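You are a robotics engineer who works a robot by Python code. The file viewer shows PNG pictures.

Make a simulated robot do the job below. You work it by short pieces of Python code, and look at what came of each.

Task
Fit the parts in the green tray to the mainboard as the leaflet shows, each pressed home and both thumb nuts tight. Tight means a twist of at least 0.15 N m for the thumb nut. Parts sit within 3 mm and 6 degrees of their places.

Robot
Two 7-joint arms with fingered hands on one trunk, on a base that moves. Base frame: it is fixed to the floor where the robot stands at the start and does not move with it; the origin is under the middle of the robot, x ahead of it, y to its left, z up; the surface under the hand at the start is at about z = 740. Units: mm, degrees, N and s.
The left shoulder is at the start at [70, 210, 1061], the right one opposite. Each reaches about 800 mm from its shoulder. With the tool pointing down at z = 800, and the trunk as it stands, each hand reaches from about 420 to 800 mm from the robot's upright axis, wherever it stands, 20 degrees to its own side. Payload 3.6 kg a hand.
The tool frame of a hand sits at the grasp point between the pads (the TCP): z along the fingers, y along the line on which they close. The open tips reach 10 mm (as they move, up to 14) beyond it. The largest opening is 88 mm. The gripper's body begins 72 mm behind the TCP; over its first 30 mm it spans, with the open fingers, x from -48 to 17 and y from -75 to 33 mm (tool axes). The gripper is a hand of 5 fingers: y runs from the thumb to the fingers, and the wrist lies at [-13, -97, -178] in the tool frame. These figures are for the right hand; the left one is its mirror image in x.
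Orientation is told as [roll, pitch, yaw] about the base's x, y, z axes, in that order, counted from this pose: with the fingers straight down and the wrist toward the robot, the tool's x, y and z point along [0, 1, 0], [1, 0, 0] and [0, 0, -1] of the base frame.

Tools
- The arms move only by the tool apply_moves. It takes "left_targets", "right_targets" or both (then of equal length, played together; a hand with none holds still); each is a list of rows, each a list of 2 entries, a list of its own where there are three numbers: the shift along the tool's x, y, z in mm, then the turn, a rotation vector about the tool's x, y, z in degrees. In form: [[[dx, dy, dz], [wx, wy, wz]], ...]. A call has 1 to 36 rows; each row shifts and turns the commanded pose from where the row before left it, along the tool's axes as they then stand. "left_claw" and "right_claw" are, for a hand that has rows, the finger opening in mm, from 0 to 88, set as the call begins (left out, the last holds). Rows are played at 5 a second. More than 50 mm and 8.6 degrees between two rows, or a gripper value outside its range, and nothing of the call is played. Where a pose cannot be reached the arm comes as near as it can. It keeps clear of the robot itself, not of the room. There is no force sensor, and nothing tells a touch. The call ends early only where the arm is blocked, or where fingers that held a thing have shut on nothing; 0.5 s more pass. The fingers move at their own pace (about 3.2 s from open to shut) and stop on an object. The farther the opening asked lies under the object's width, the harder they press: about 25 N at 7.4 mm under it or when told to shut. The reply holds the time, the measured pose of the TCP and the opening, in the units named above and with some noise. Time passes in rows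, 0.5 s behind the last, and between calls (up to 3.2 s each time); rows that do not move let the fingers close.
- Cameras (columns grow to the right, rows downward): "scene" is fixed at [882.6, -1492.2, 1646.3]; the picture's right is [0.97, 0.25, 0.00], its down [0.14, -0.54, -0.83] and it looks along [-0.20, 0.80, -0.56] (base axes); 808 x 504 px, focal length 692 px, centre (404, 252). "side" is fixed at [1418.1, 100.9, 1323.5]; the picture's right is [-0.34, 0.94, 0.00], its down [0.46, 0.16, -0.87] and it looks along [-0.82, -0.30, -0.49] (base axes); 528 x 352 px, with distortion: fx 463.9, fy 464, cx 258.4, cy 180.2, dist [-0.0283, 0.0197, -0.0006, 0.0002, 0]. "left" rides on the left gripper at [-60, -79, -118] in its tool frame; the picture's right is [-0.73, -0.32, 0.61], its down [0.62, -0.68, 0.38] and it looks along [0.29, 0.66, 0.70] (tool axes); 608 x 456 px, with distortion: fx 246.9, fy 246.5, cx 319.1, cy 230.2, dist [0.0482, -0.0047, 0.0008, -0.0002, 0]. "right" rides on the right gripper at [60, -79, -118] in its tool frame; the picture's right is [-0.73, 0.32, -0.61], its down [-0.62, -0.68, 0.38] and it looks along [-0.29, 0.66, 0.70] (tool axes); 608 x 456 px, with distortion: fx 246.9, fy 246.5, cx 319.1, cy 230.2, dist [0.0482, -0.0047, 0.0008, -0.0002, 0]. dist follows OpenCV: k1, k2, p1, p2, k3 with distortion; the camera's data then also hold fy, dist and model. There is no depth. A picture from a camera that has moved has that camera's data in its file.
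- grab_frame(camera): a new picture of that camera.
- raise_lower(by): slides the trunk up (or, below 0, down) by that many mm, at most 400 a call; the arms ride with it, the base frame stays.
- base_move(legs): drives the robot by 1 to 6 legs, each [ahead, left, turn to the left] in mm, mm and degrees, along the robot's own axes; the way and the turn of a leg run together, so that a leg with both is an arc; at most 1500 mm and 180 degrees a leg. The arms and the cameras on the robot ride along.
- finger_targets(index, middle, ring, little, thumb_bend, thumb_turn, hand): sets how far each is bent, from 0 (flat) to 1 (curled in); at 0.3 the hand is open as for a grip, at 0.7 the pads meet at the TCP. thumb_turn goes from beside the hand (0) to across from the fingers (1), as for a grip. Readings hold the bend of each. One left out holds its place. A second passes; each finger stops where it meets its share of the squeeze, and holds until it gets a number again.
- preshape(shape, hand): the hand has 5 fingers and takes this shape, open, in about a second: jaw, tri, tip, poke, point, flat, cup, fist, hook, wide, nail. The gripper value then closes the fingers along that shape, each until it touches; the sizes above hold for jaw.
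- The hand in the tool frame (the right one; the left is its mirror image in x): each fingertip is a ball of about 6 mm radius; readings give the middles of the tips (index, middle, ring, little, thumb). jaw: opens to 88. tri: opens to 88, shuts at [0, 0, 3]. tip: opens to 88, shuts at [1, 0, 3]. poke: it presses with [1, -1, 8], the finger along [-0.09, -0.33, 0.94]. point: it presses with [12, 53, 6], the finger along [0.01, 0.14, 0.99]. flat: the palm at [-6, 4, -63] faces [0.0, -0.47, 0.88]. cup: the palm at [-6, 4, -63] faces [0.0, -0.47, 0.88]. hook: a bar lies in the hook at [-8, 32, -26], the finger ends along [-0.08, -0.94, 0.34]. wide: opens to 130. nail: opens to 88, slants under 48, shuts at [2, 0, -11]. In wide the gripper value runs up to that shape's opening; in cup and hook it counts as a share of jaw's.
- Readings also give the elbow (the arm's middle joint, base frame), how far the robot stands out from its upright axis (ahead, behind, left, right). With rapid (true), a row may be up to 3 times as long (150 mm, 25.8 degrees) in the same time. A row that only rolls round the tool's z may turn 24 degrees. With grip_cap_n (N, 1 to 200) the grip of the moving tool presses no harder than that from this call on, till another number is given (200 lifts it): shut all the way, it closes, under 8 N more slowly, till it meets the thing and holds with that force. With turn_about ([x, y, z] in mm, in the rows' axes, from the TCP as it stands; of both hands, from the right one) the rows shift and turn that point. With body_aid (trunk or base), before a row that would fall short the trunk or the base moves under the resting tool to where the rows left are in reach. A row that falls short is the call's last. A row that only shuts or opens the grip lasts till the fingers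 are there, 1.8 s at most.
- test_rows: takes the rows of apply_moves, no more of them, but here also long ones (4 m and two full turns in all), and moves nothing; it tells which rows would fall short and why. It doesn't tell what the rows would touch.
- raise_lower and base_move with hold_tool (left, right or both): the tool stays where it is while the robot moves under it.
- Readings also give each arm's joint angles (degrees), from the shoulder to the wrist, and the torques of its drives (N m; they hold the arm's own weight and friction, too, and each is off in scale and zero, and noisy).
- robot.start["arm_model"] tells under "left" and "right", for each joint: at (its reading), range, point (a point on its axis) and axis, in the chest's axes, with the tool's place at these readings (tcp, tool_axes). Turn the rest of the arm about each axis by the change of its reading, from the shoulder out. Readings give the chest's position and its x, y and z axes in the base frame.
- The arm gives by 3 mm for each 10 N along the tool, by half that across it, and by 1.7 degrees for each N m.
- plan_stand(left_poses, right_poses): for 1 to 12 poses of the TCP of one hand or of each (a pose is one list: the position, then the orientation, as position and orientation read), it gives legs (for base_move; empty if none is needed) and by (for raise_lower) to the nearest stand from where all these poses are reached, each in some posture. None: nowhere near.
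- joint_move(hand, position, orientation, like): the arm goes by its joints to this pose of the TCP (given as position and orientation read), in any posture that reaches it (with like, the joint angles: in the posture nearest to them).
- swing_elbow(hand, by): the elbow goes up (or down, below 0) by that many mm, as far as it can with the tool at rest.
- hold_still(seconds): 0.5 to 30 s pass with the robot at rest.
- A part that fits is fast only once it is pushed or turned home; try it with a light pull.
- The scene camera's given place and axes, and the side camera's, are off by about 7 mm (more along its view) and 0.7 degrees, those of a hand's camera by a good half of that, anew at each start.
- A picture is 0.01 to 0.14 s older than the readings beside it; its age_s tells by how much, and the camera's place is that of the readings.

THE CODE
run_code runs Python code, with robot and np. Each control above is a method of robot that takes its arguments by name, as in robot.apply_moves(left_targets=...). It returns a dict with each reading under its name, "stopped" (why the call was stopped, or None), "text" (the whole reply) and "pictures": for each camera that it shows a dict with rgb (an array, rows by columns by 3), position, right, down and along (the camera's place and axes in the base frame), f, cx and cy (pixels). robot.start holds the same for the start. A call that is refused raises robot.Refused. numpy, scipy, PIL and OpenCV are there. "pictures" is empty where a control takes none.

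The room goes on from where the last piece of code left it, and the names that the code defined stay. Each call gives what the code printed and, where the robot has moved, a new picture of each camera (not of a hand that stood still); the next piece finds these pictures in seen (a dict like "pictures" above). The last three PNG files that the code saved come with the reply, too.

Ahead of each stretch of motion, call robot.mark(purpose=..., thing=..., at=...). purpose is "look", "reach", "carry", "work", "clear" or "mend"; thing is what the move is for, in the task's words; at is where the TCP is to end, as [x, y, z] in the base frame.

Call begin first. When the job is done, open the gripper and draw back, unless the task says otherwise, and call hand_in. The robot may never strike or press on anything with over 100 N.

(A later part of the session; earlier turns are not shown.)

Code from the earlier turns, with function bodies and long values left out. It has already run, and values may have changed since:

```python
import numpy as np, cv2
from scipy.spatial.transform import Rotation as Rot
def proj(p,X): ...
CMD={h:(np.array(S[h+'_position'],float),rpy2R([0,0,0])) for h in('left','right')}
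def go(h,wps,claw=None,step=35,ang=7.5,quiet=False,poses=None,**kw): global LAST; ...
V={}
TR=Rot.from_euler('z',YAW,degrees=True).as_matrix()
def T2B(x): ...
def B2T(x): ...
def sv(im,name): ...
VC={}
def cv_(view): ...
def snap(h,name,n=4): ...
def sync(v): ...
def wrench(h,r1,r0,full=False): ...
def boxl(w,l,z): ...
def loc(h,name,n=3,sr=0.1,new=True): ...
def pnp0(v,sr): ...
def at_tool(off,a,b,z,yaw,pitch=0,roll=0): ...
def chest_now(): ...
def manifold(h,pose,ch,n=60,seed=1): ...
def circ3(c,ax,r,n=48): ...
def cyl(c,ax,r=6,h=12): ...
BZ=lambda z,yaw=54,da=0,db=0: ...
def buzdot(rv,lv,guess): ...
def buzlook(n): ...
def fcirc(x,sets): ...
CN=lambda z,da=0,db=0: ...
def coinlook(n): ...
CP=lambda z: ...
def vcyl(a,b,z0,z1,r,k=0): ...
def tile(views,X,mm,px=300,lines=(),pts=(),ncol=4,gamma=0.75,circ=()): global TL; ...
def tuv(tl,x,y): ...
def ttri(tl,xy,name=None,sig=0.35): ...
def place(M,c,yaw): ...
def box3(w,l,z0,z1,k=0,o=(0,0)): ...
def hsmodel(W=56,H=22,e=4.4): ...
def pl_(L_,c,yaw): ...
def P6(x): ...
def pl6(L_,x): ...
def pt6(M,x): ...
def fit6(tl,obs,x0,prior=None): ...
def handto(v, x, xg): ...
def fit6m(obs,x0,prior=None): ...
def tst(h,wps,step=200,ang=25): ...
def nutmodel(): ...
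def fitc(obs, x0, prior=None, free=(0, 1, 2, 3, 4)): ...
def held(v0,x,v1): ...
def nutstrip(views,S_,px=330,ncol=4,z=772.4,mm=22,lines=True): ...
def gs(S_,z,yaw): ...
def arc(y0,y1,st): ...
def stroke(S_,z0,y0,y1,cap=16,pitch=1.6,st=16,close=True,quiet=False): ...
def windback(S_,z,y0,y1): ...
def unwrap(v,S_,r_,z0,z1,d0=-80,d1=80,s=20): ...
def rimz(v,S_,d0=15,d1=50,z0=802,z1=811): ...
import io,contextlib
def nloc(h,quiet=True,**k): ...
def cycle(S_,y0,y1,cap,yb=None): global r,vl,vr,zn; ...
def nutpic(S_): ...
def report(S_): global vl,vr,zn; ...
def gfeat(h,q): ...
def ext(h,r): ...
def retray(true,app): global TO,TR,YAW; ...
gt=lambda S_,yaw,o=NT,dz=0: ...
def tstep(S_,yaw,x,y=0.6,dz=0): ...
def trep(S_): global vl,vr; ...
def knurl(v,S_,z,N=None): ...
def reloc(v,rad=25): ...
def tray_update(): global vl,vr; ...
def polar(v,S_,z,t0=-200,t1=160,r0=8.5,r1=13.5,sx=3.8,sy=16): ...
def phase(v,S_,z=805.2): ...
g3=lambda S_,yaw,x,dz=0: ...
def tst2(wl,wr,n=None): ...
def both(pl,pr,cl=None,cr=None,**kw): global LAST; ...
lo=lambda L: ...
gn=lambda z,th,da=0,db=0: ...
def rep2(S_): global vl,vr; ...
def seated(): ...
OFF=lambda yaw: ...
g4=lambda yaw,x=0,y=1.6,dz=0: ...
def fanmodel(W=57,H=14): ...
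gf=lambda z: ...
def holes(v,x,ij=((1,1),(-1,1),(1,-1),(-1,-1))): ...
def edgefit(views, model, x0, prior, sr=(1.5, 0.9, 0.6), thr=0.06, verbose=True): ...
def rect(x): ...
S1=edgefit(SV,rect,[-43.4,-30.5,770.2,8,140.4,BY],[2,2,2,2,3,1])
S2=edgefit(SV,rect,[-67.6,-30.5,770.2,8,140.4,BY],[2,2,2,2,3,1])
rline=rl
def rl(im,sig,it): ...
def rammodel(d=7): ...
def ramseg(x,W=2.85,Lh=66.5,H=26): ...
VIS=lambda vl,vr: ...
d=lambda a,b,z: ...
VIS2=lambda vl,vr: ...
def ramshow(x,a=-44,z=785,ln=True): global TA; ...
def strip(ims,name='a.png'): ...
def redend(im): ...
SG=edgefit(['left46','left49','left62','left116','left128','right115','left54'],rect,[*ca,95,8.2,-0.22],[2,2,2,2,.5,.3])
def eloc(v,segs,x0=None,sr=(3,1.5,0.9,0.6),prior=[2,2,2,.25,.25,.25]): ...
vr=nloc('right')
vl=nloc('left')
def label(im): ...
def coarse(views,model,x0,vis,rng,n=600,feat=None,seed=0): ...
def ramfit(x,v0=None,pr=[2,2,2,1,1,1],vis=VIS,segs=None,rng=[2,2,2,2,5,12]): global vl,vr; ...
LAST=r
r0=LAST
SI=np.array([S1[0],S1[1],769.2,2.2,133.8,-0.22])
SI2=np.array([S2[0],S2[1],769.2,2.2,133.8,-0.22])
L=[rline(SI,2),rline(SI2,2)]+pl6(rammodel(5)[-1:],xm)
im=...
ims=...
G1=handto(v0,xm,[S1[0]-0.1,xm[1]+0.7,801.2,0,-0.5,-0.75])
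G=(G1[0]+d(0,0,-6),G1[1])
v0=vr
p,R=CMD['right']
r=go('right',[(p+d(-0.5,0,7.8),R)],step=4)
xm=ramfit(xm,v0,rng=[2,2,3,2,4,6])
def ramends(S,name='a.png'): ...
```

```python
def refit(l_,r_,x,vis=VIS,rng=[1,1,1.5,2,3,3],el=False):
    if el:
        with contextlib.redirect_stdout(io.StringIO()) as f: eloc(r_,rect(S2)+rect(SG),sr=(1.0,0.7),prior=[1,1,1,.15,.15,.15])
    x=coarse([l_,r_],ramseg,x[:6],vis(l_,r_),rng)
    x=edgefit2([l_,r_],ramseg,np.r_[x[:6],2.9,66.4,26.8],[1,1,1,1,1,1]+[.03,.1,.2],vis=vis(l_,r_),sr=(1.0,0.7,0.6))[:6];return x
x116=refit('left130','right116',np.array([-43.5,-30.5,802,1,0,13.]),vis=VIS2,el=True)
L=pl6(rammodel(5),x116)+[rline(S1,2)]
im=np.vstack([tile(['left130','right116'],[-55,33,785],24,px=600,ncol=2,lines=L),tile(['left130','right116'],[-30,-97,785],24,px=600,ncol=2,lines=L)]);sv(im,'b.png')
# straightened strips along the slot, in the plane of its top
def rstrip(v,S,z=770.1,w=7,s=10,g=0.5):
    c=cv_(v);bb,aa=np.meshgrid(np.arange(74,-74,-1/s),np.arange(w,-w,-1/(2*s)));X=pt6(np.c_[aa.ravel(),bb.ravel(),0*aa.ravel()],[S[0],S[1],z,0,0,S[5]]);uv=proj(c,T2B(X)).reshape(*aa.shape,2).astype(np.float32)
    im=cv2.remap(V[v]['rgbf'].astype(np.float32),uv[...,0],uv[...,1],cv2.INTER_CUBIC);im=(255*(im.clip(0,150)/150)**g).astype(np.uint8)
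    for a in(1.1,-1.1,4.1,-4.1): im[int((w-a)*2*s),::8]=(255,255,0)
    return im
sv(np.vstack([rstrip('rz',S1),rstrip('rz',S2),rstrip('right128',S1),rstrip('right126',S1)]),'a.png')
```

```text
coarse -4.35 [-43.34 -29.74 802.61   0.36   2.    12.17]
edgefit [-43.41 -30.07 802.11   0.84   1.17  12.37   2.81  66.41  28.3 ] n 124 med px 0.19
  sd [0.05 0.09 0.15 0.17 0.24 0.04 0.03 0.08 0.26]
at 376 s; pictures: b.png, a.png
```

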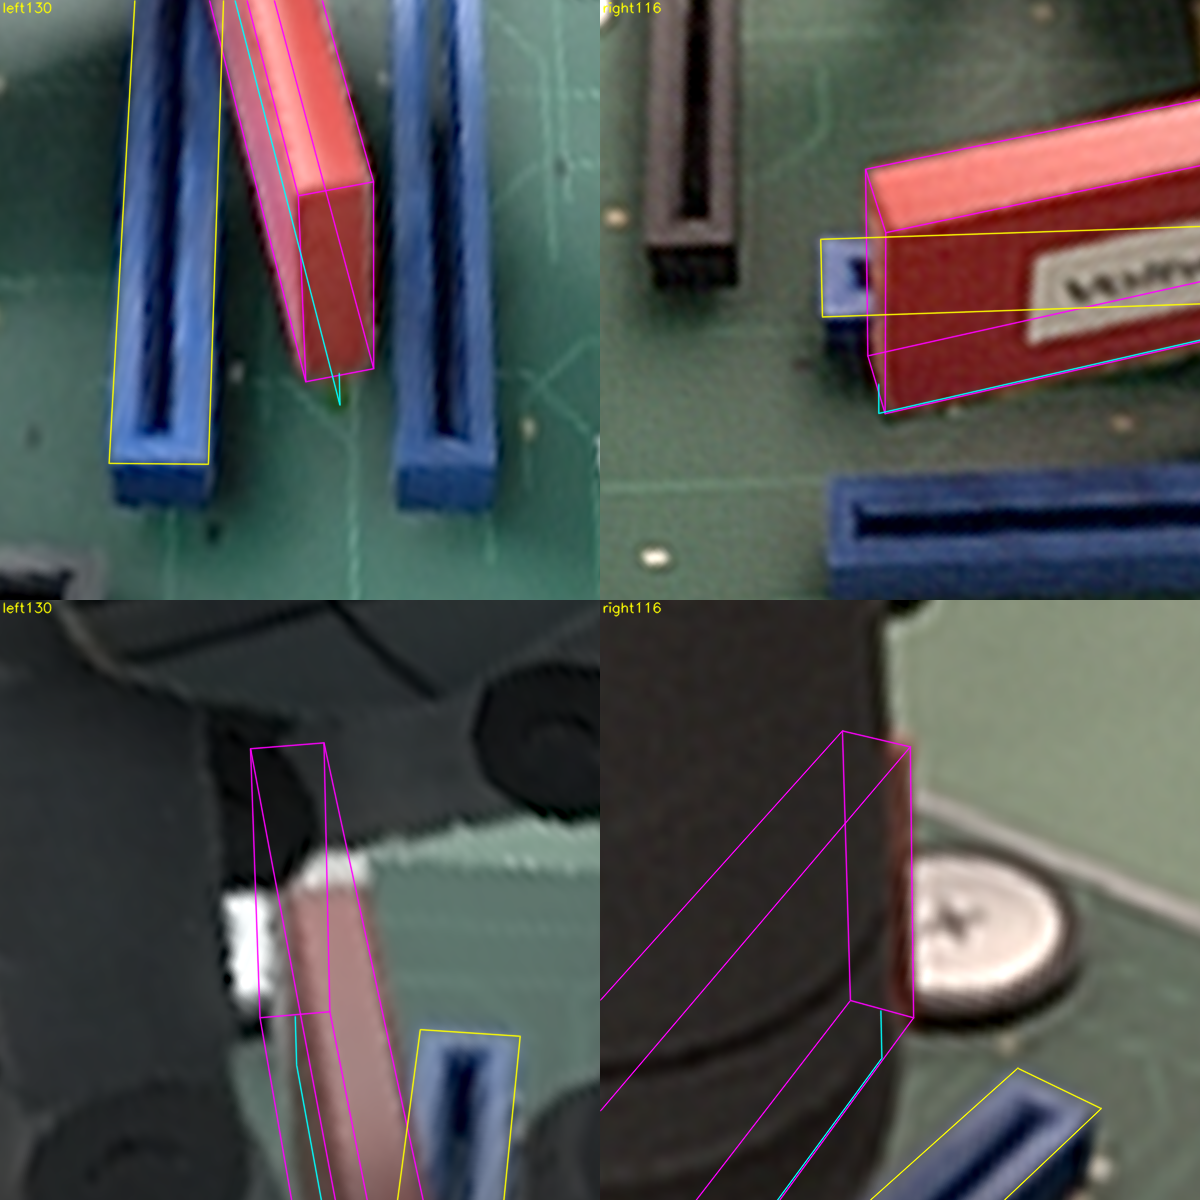

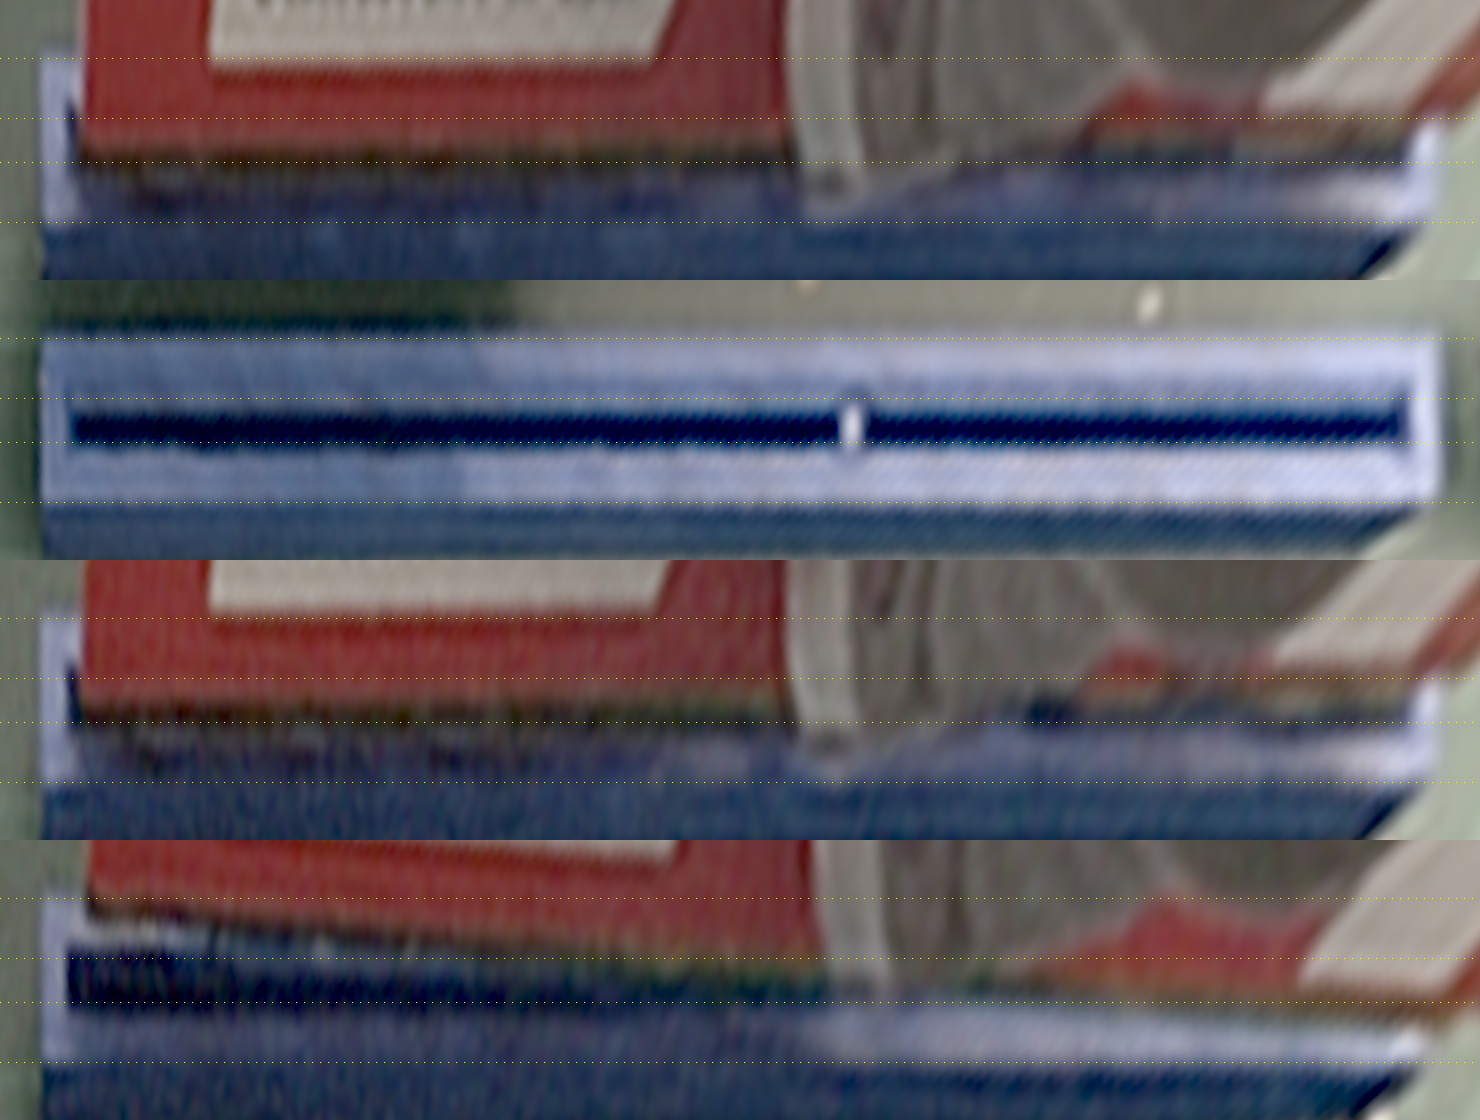

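```python
v0=vr;p,R=CMD['right']
Rz=lambda a:Rot.from_euler('z',a,degrees=True).as_matrix()
ps=[(p+d(0,0,-1.2),Rz(-1)@R),(p+d(0,0,-2.0),Rz(-2.2)@R),(p+d(0,0,-2.6),Rz(-3.4)@R),(p+d(0,0,-3.1),Rz(-4.5)@R),(p+d(0,0,-3.8),Rz(-4.5)@R)]
robot.mark(purpose='work',thing='first memory module',at=[float(x) for x in ps[-1][0]])
r=go('right',None,poses=ps)
print(wrench('right',r,r0).round(1),ext('right',r))
xm=ramfit(np.r_[xm[:2],799.5,0,0,-0.3],rng=[2,2,3,2,4,5])
ramends(S1,'b.png')
sv(np.vstack([rstrip('right129',S1),rstrip('rz',S1)]),'a.png')
```

```text
t 377.4 stopped None
right pos [513.9, 22.4, 797.2] ori [-3.3, -4.6, -26.1] gap 1.0 | cmd [513.2  23.1 795.2] [ -3.3  -4.6 -26. ]
   q [108.4, -18.4, -118.6, 101.2, 68.6, -81.1, 131.4] tau [9.85, 2.44, 3.33, -1.21, -0.13, 0.37, 0.07]
   tips [[7.8, 3.8, 2.8], [-7.1, 5.8, 2.7], [-21.3, -2.7, -55.0], [-30.9, -5.4, -58.7], [0.0, -9.0, 3.3]]
[-1.1 -1.7  5.9] [-0.42 -3.2   4.74  0.   -0.    0.08]
right130 pnp n 4 rms px 0.09 | tool [-44.96 -28.58 798.26] cmd- [ 0.67 -0.17 -3.09]
left144 pnp n 24 rms px 0.14 | tool [ 36.69 109.54 850.43] cmd- [ 0.91  0.24 -0.4 ]
right130 tool [-44.66 -28.83 797.48] cmd- [ 0.37  0.07 -2.31] (737, 256.2, 260.56, 29.5)
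coarse -5.6 [-45.15 -29.29 802.35  -1.21  -2.96   0.11]
edgefit [-45.03 -29.87 801.57  -1.02  -3.44   0.32   2.86  66.54  26.82] n 145 med px 0.19
  sd [0.05 0.15 0.11 0.13 0.18 0.06 0.03 0.14 0.15]
  ends [[-43.46, 35.88, 769.46], [-42.86, -96.7, 771.81]]
at 377 s; pictures: scene, right, side, b.png, a.png
```

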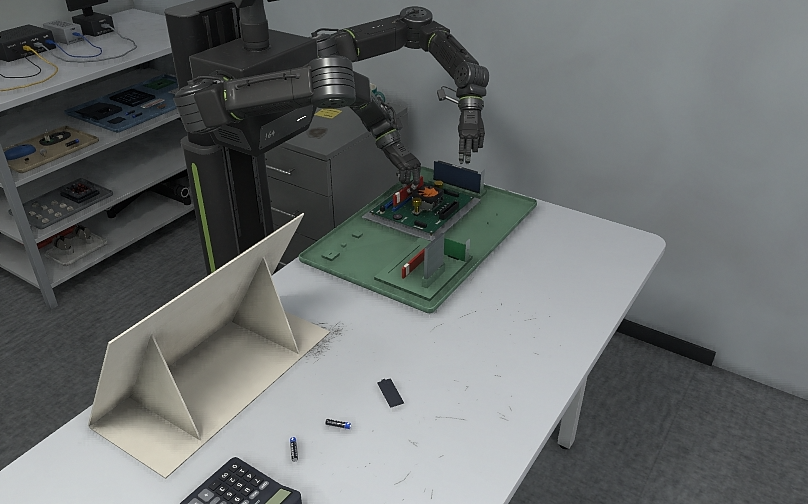

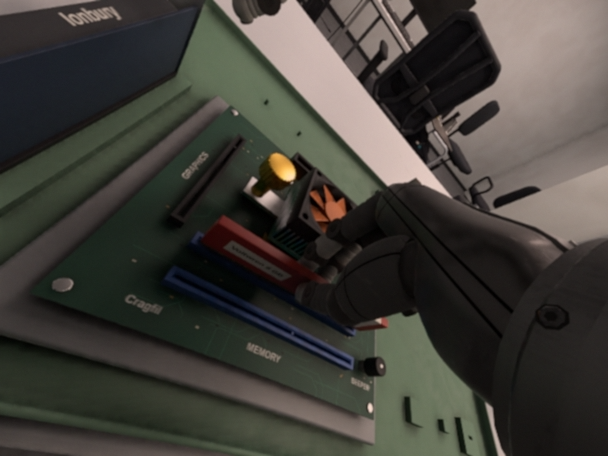

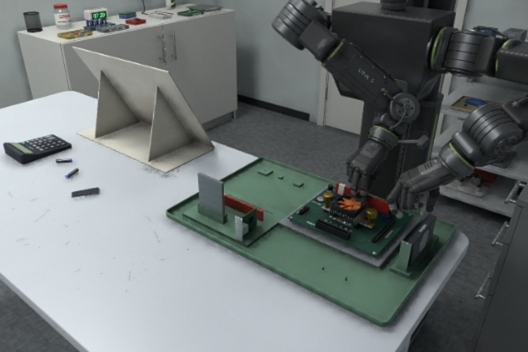

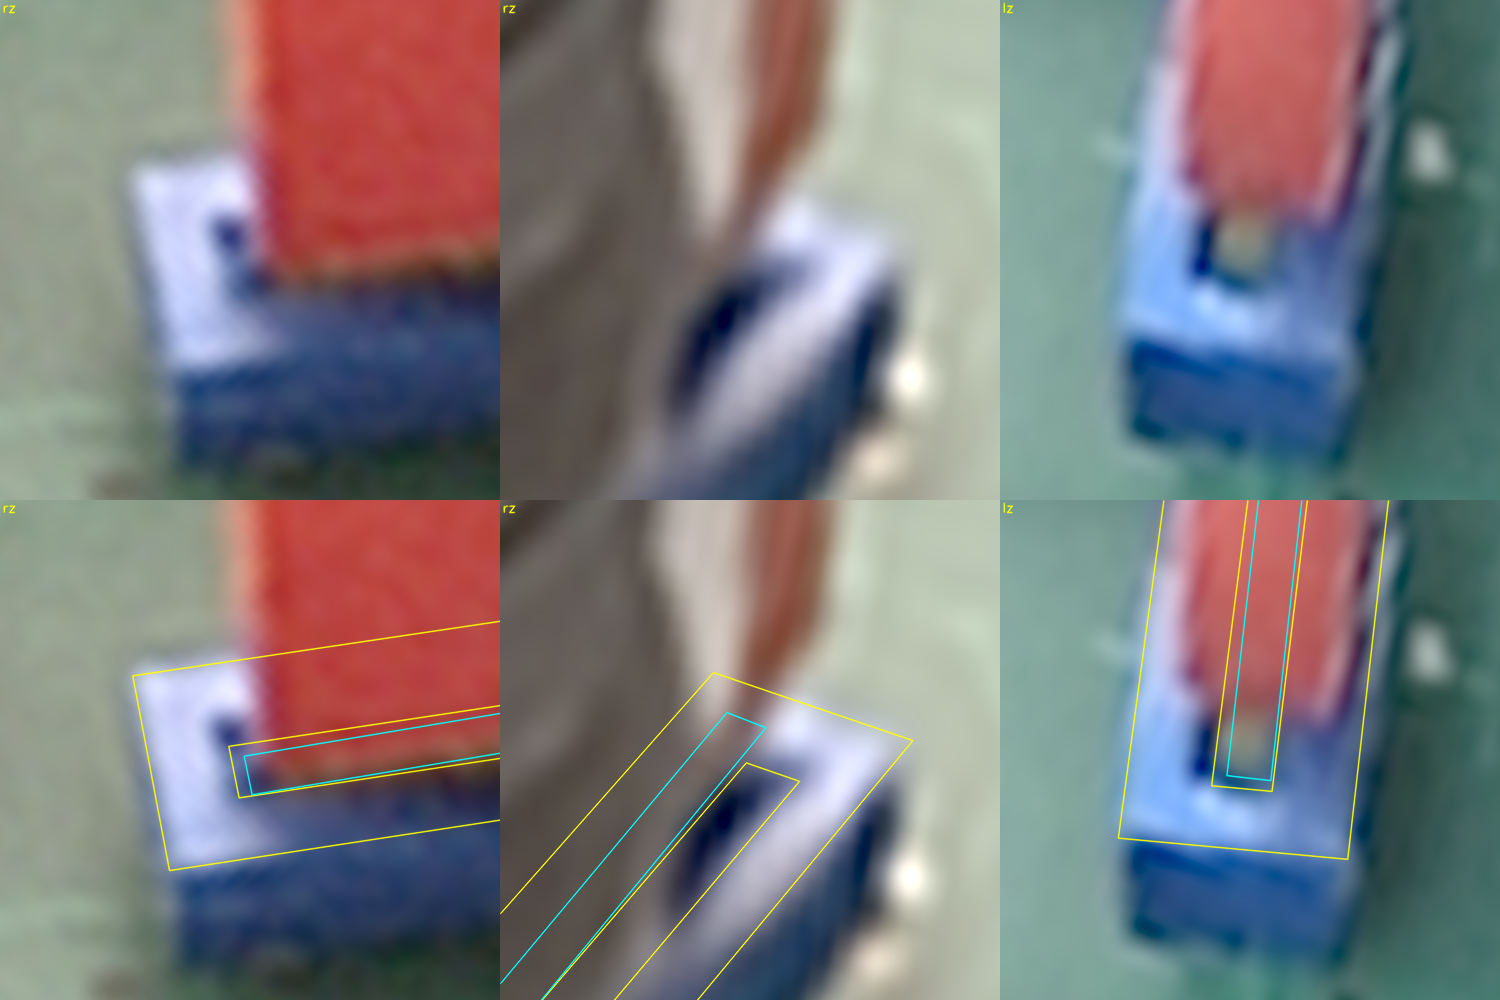

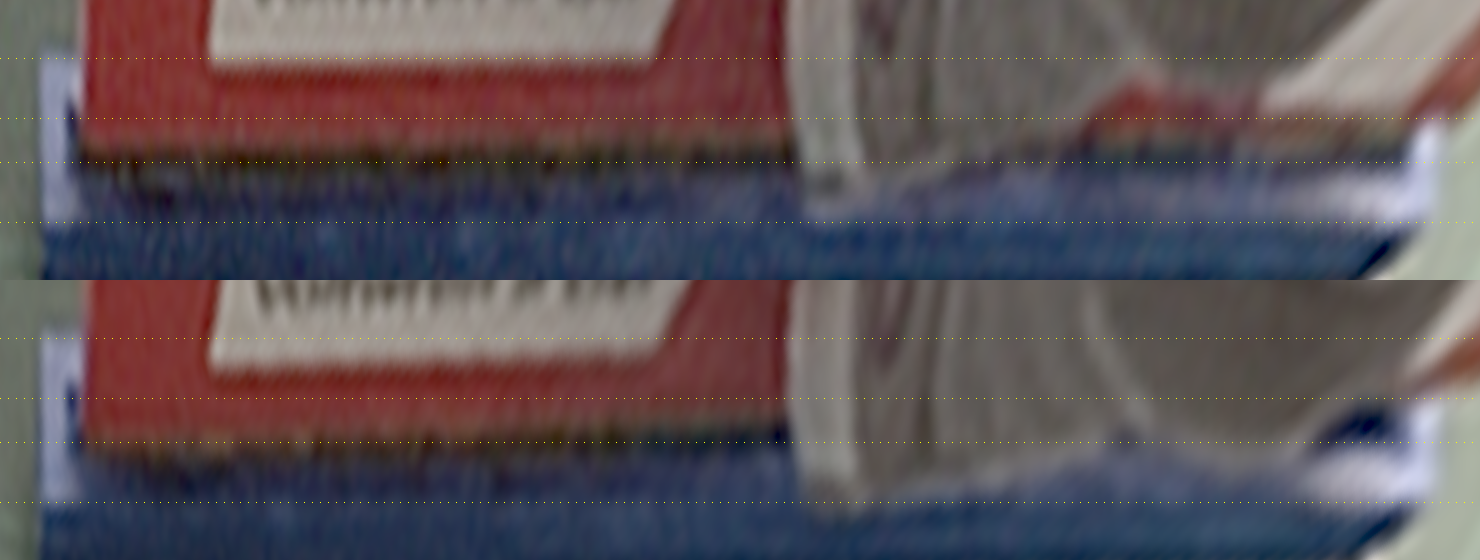

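```python
v0=vr;p,R=CMD['right']
Ra=lambda a:TR@Rot.from_euler('x',a,degrees=True).as_matrix()@TR.T
Rb=lambda a:TR@Rot.from_euler('y',a,degrees=True).as_matrix()@TR.T
ps=[(p+d(0.3,0,1.0),Rz(2.5)@R),(p+d(0.7,0,2.2),Rz(4.8)@R),(p+d(0.8,0.1,3.8),Ra(-0.6)@Rz(4.8)@R),(p+d(0.8,0.4,5.0),Ra(-1.2)@Rz(4.8)@R),(p+d(0.8,1.0,5.2),Ra(-1.2)@Rz(4.8)@R),(p+d(0.8,1.2,5.2),Ra(-1.2)@Rz(4.8)@R)]
robot.mark(purpose='work',thing='first memory module',at=[float(x) for x in ps[-1][0]])
r=go('right',None,poses=ps)
print(wrench('right',r,r0).round(1),ext('right',r))
xm=ramfit(np.r_[-43.7,-29,802.5,-1.5,0,0],rng=[2,2,2,2,4,5])
ramends(S1,'b.png')
sv(np.vstack([rstrip('right129',S1),rstrip('right130',S1),rstrip('rz',S1)]),'a.png')
```

```text
t 378.9 stopped None
right pos [514.1, 23.5, 799.9] ori [-4.4, -4.4, -21.6] gap 1.0 | cmd [514.4  24.  800.4] [ -4.5  -4.7 -21.1]
   q [107.9, -16.9, -117.7, 102.4, 66.3, -80.8, 127.1] tau [11.14, 3.21, 4.32, -1.58, -0.38, -0.41, -0.02]
   tips [[7.7, 4.7, 4.3], [-7.1, 5.8, 2.7], [-21.3, -2.7, -55.0], [-30.9, -5.4, -58.7], [0.8, -8.8, 2.8]]
[-0.4  0.2 -0.9] [ 0.08 -1.02 -1.53  0.   -0.    0.  ]
right131 pnp n 4 rms px 0.09 | tool [-43.87 -27.52 800.45] cmd- [ 0.38 -0.03 -0.08]
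left145 pnp n 26 rms px 0.27 | tool [ 37.31 109.67 850.59] cmd- [ 0.3   0.11 -0.56]
right131 tool [-43.65 -27.75 800.03] cmd- [0.15 0.19 0.33] (786, 255.4, 258.01, 32.1)
coarse -5.74 [-43.84 -27.41 803.85  -4.69  -0.61   0.33]
edgefit [-43.61 -27.74 803.23  -4.5   -0.66   0.48   2.9   66.37  26.74] n 138 med px 0.21
  sd [0.05 0.11 0.09 0.1  0.2  0.06 0.02 0.09 0.16]
  ends [[-43.73, 35.92, 767.13], [-42.73, -96.26, 777.53]]
at 379 s; pictures: scene, right, side, b.png, a.png
```

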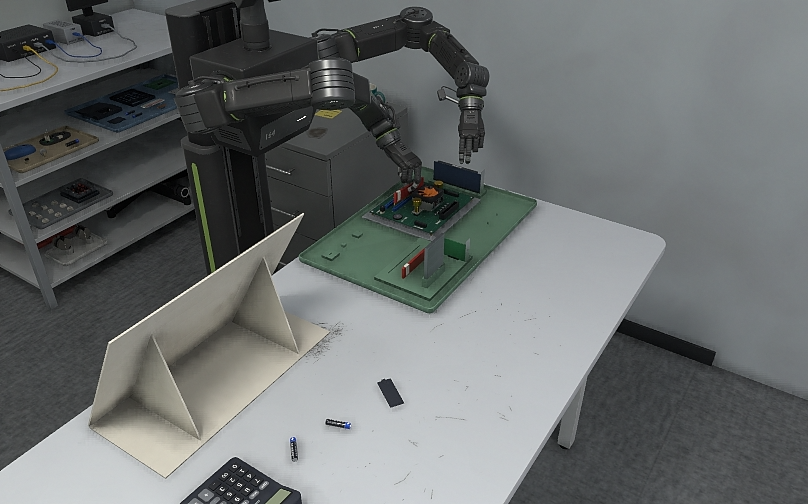

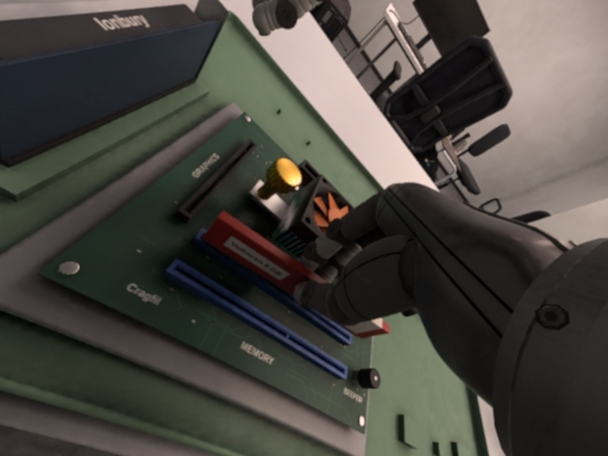

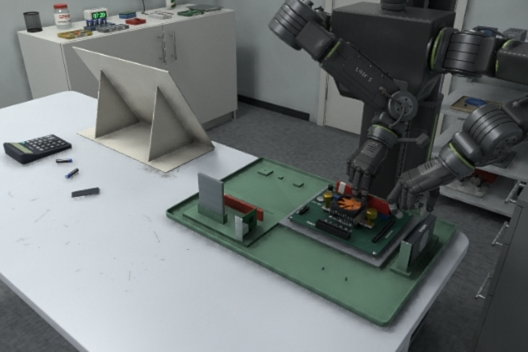

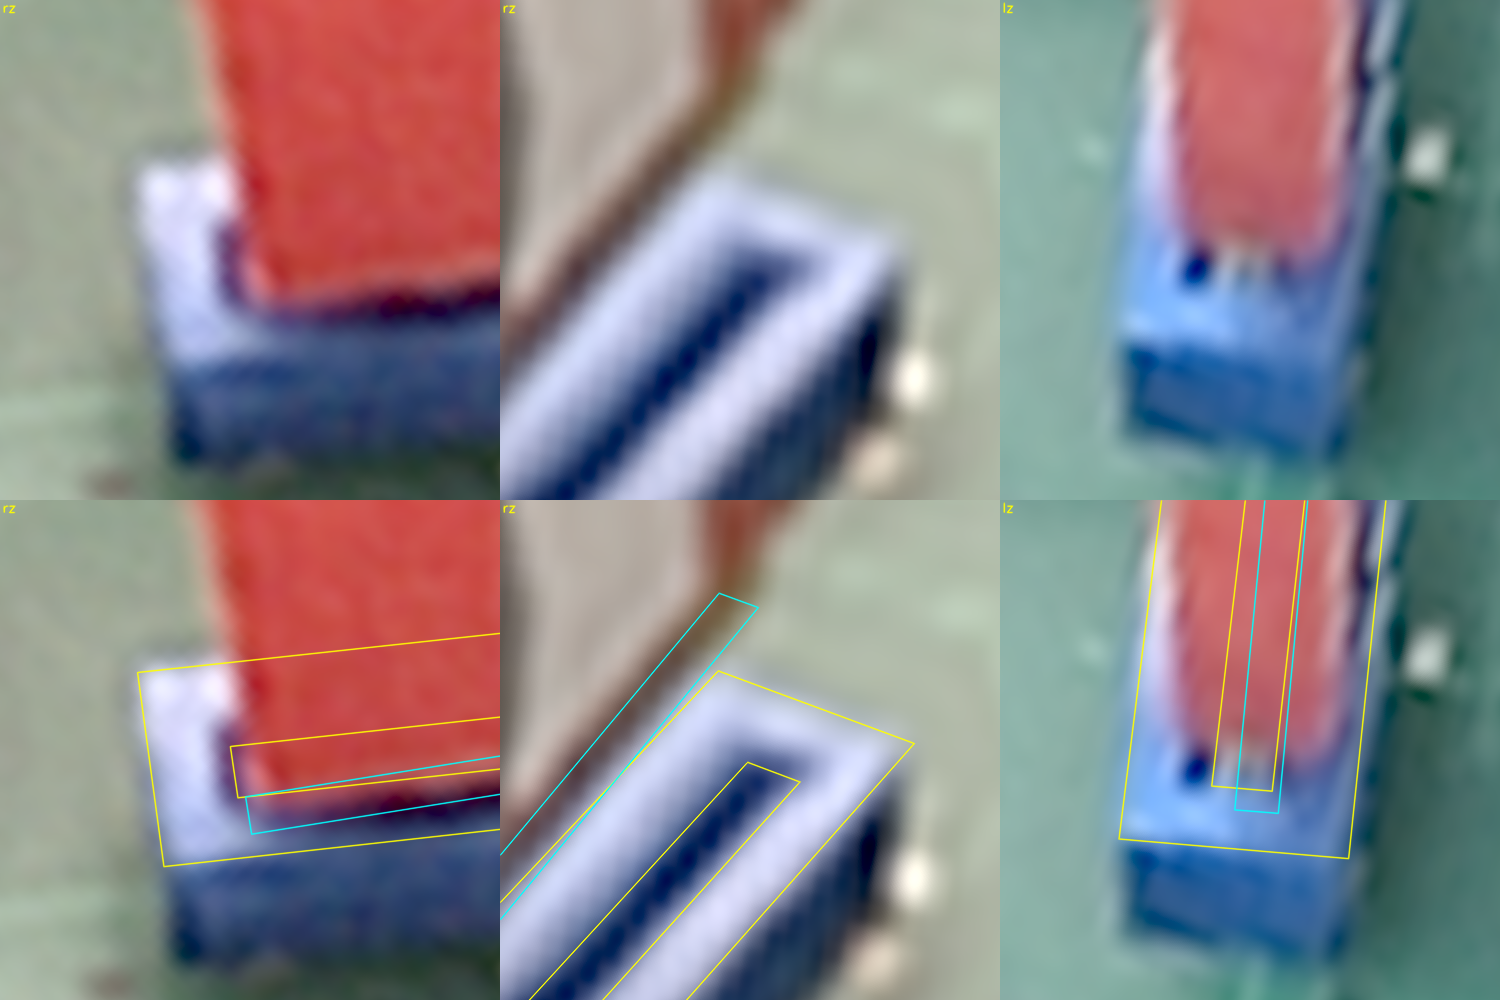

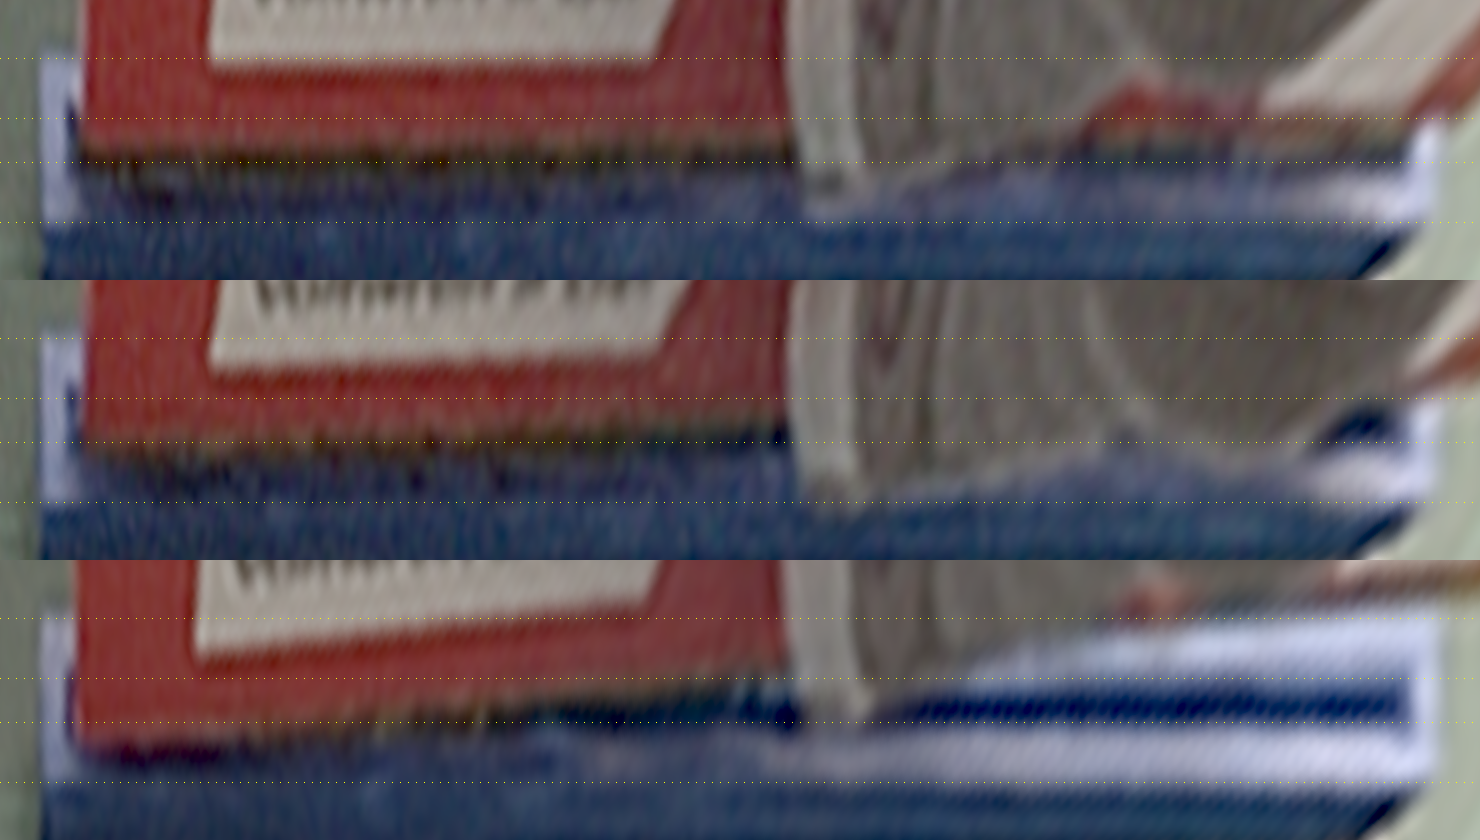

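```python
def mstrip(v,x,off=-0.8,s=10,g=0.5,z0=-18,z1=-38,mx=150):
    c=cv_(v);bb,zz=np.meshgrid(np.arange(74,-74,-1/s),np.arange(z0,z1,-1/s));X=pt6(np.c_[0*bb.ravel()+off,bb.ravel(),zz.ravel()],x);uv=proj(c,T2B(X)).reshape(*bb.shape,2).astype(np.float32)
    im=cv2.remap(V[v]['rgbf'].astype(np.float32),uv[...,0],uv[...,1],cv2.INTER_CUBIC);im=(255*(im.clip(0,mx)/mx)**g).astype(np.uint8)
    for b in(11.2,-11.2,66.5,-66.5): im[::6,int((74-b)*s)]=(255,255,0)
    return im
x113=held('right114',np.array([-44.1,-32.75,806.25,1.1,4.2,0.98]),'right113')
x113=edgefit2(['right113'],ramseg,x113,[1,1,1,1,1,1],vis=VIS('l','right113'))
sv(np.vstack([mstrip('right113',x113,mx=200,g=0.8),mstrip('rz',xm),mstrip('right121',np.array([-43.4,-29.6,803.9,-1,-1.1,-14.35])),mstrip('right116',x116),mstrip('right124',np.array([-44.07,-30.33,803.22,2.01,-1.48,8.01]))]),'a.png')
sv(np.vstack([mstrip('left135',np.array([-43.4,-29.6,803.9,-1,-1.1,-14.35])),mstrip('left130',x116,off=0.8)]),'b.png')
```

```text
edgefit [  83.05 -248.3   792.14    1.78    5.78    0.29] n 78 med px 0.17
  sd [0.28 0.08 0.4  0.32 0.28 0.23]
at 379 s; pictures: a.png, b.png
```

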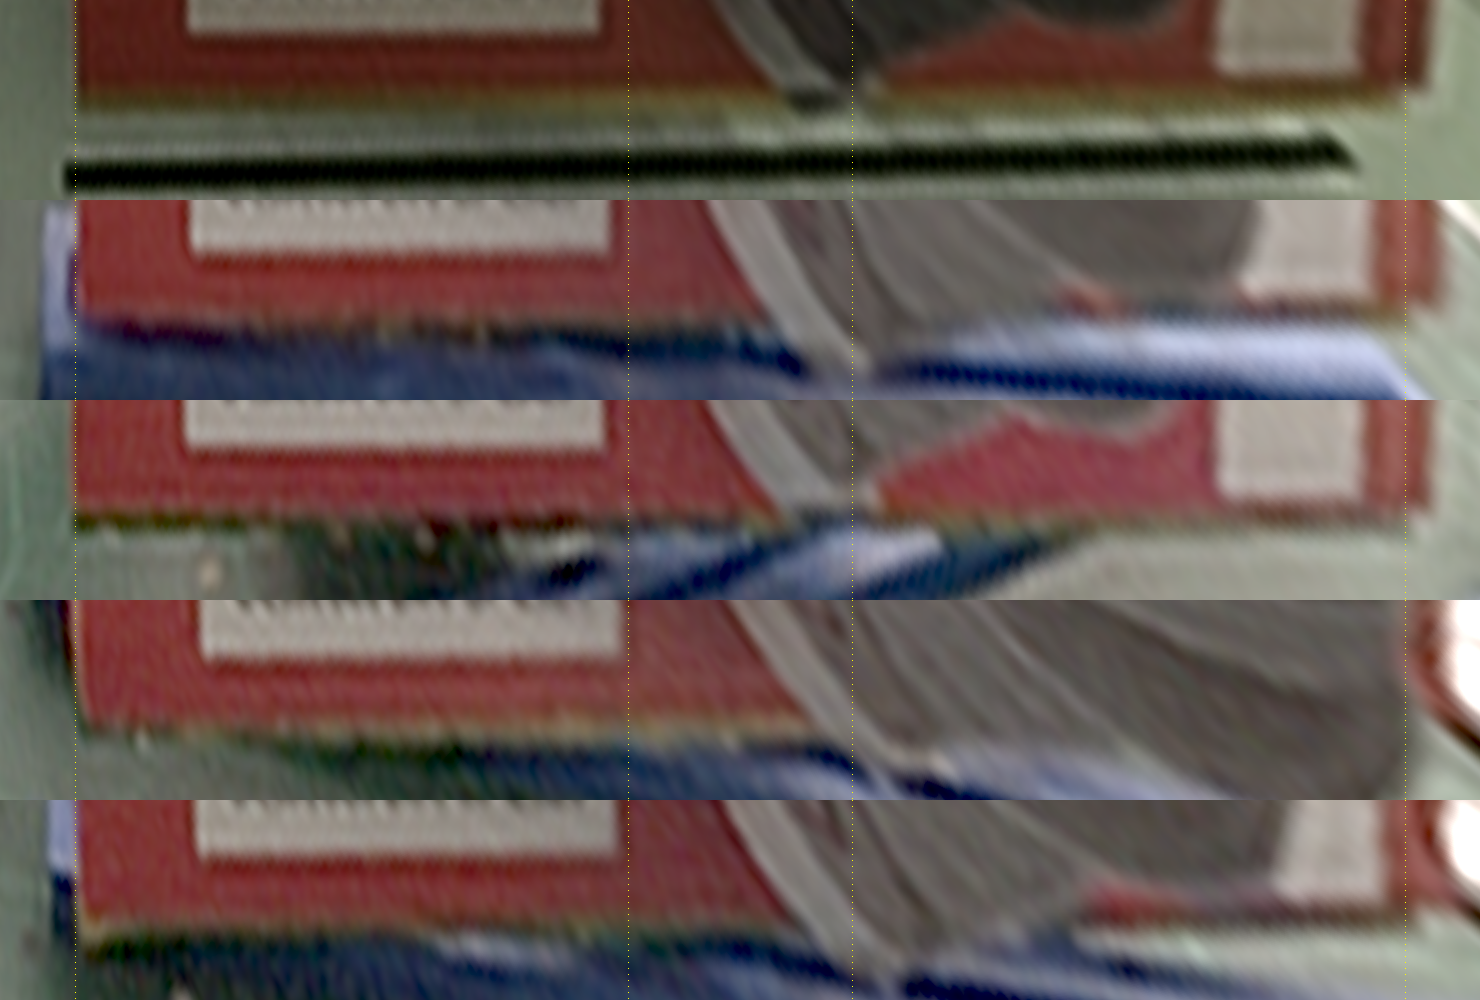

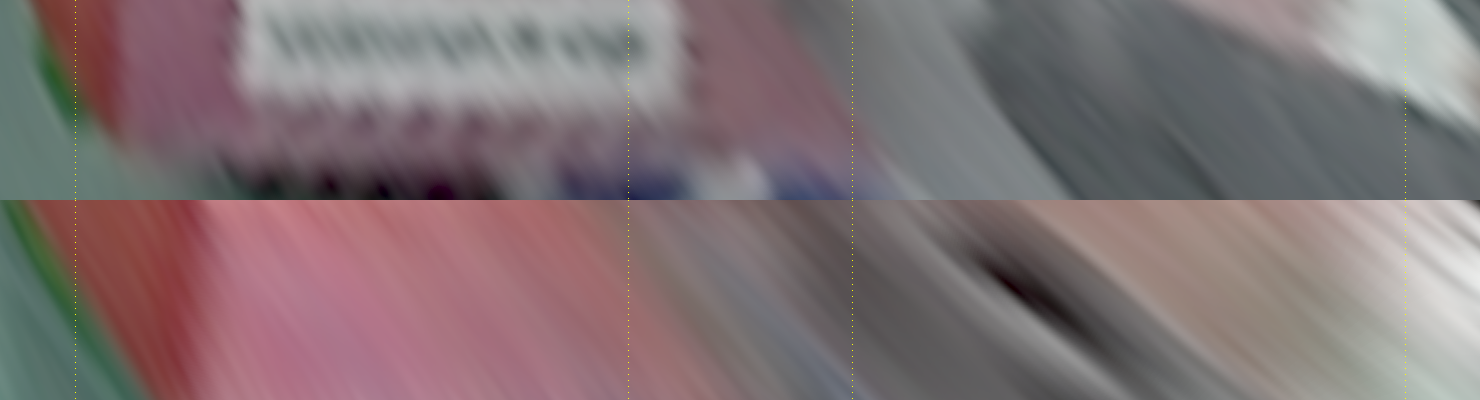

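```python
v0=vr;xb=xm.copy();sync(vr)
goals=[[-43.6,-28.3,802.4,-3.3,-0.4,0.2],[-43.6,-28.9,801.6,-2.2,-0.2,0.0],[-43.6,-29.4,800.8,-1.2,0,0],[-43.6,-29.8,800,-0.4,0,0],[-43.6,-30.0,799,0,0,0],[-43.6,-30.1,798,0.3,0,0],[-43.6,-30.1,797,0.3,0,0]]
ps=[handto(v0,xb,g) for g in goals]
robot.mark(purpose='work',thing='first memory module',at=[float(x) for x in ps[-1][0]])
r0=LAST
r=go('right',None,poses=ps)
print(wrench('right',r,r0).round(1),ext('right',r))
xm=ramfit(np.r_[-43.7,-30,799.5,-1,0,0],rng=[2,2,3,3,3,3])
ramends(S1,'b.png')
sv(np.vstack([rstrip('right129',S1),rstrip('right130',S1),rstrip('right131',S1),rstrip('rz',S1)]),'a.png')
```

```text
t 380.5 stopped None
right pos [513.3, 22.2, 798.0] ori [0.3, -3.4, -22.3] gap 1.0 | cmd [513.5  21.9 793.8] [  0.5  -3.6 -22.2]
   q [104.6, -13.0, -116.4, 105.0, 61.2, -80.7, 129.7] tau [9.03, 1.75, 3.17, -0.74, -0.12, 0.43, 0.02]
   tips [[7.7, 4.7, 4.3], [-7.1, 5.8, 2.7], [-21.3, -2.7, -55.0], [-30.9, -5.4, -58.7], [-0.3, -9.1, 2.8]]
[-0.2 -2.6  7.2] [-1.02 -3.46  6.88  0.    0.    0.03]
right132 pnp n 4 rms px 0.07 | tool [-43.88 -29.46 797.71] cmd- [ 0.21 -0.38 -3.9 ]
left146 pnp n 17 rms px 0.21 | tool [ 36.83 109.49 850.61] cmd- [ 0.77  0.29 -0.57]
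right132 tool [-43.64 -29.52 797.32] cmd- [-0.03 -0.32 -3.5 ] (774, 256.34, 258.17, 31.9)
coarse -5.84 [-43.72 -29.78 801.95  -0.62  -0.42   0.01]
edgefit [-43.53 -30.17 801.17  -0.41  -0.63   0.23   2.9   66.38  26.55] n 137 med px 0.20
  sd [0.06 0.1  0.11 0.11 0.27 0.06 0.02 0.09 0.23]
  ends [[-43.44, 35.91, 769.69], [-42.92, -96.69, 770.64]]
at 381 s; pictures: scene, right, side, b.png, a.png
```

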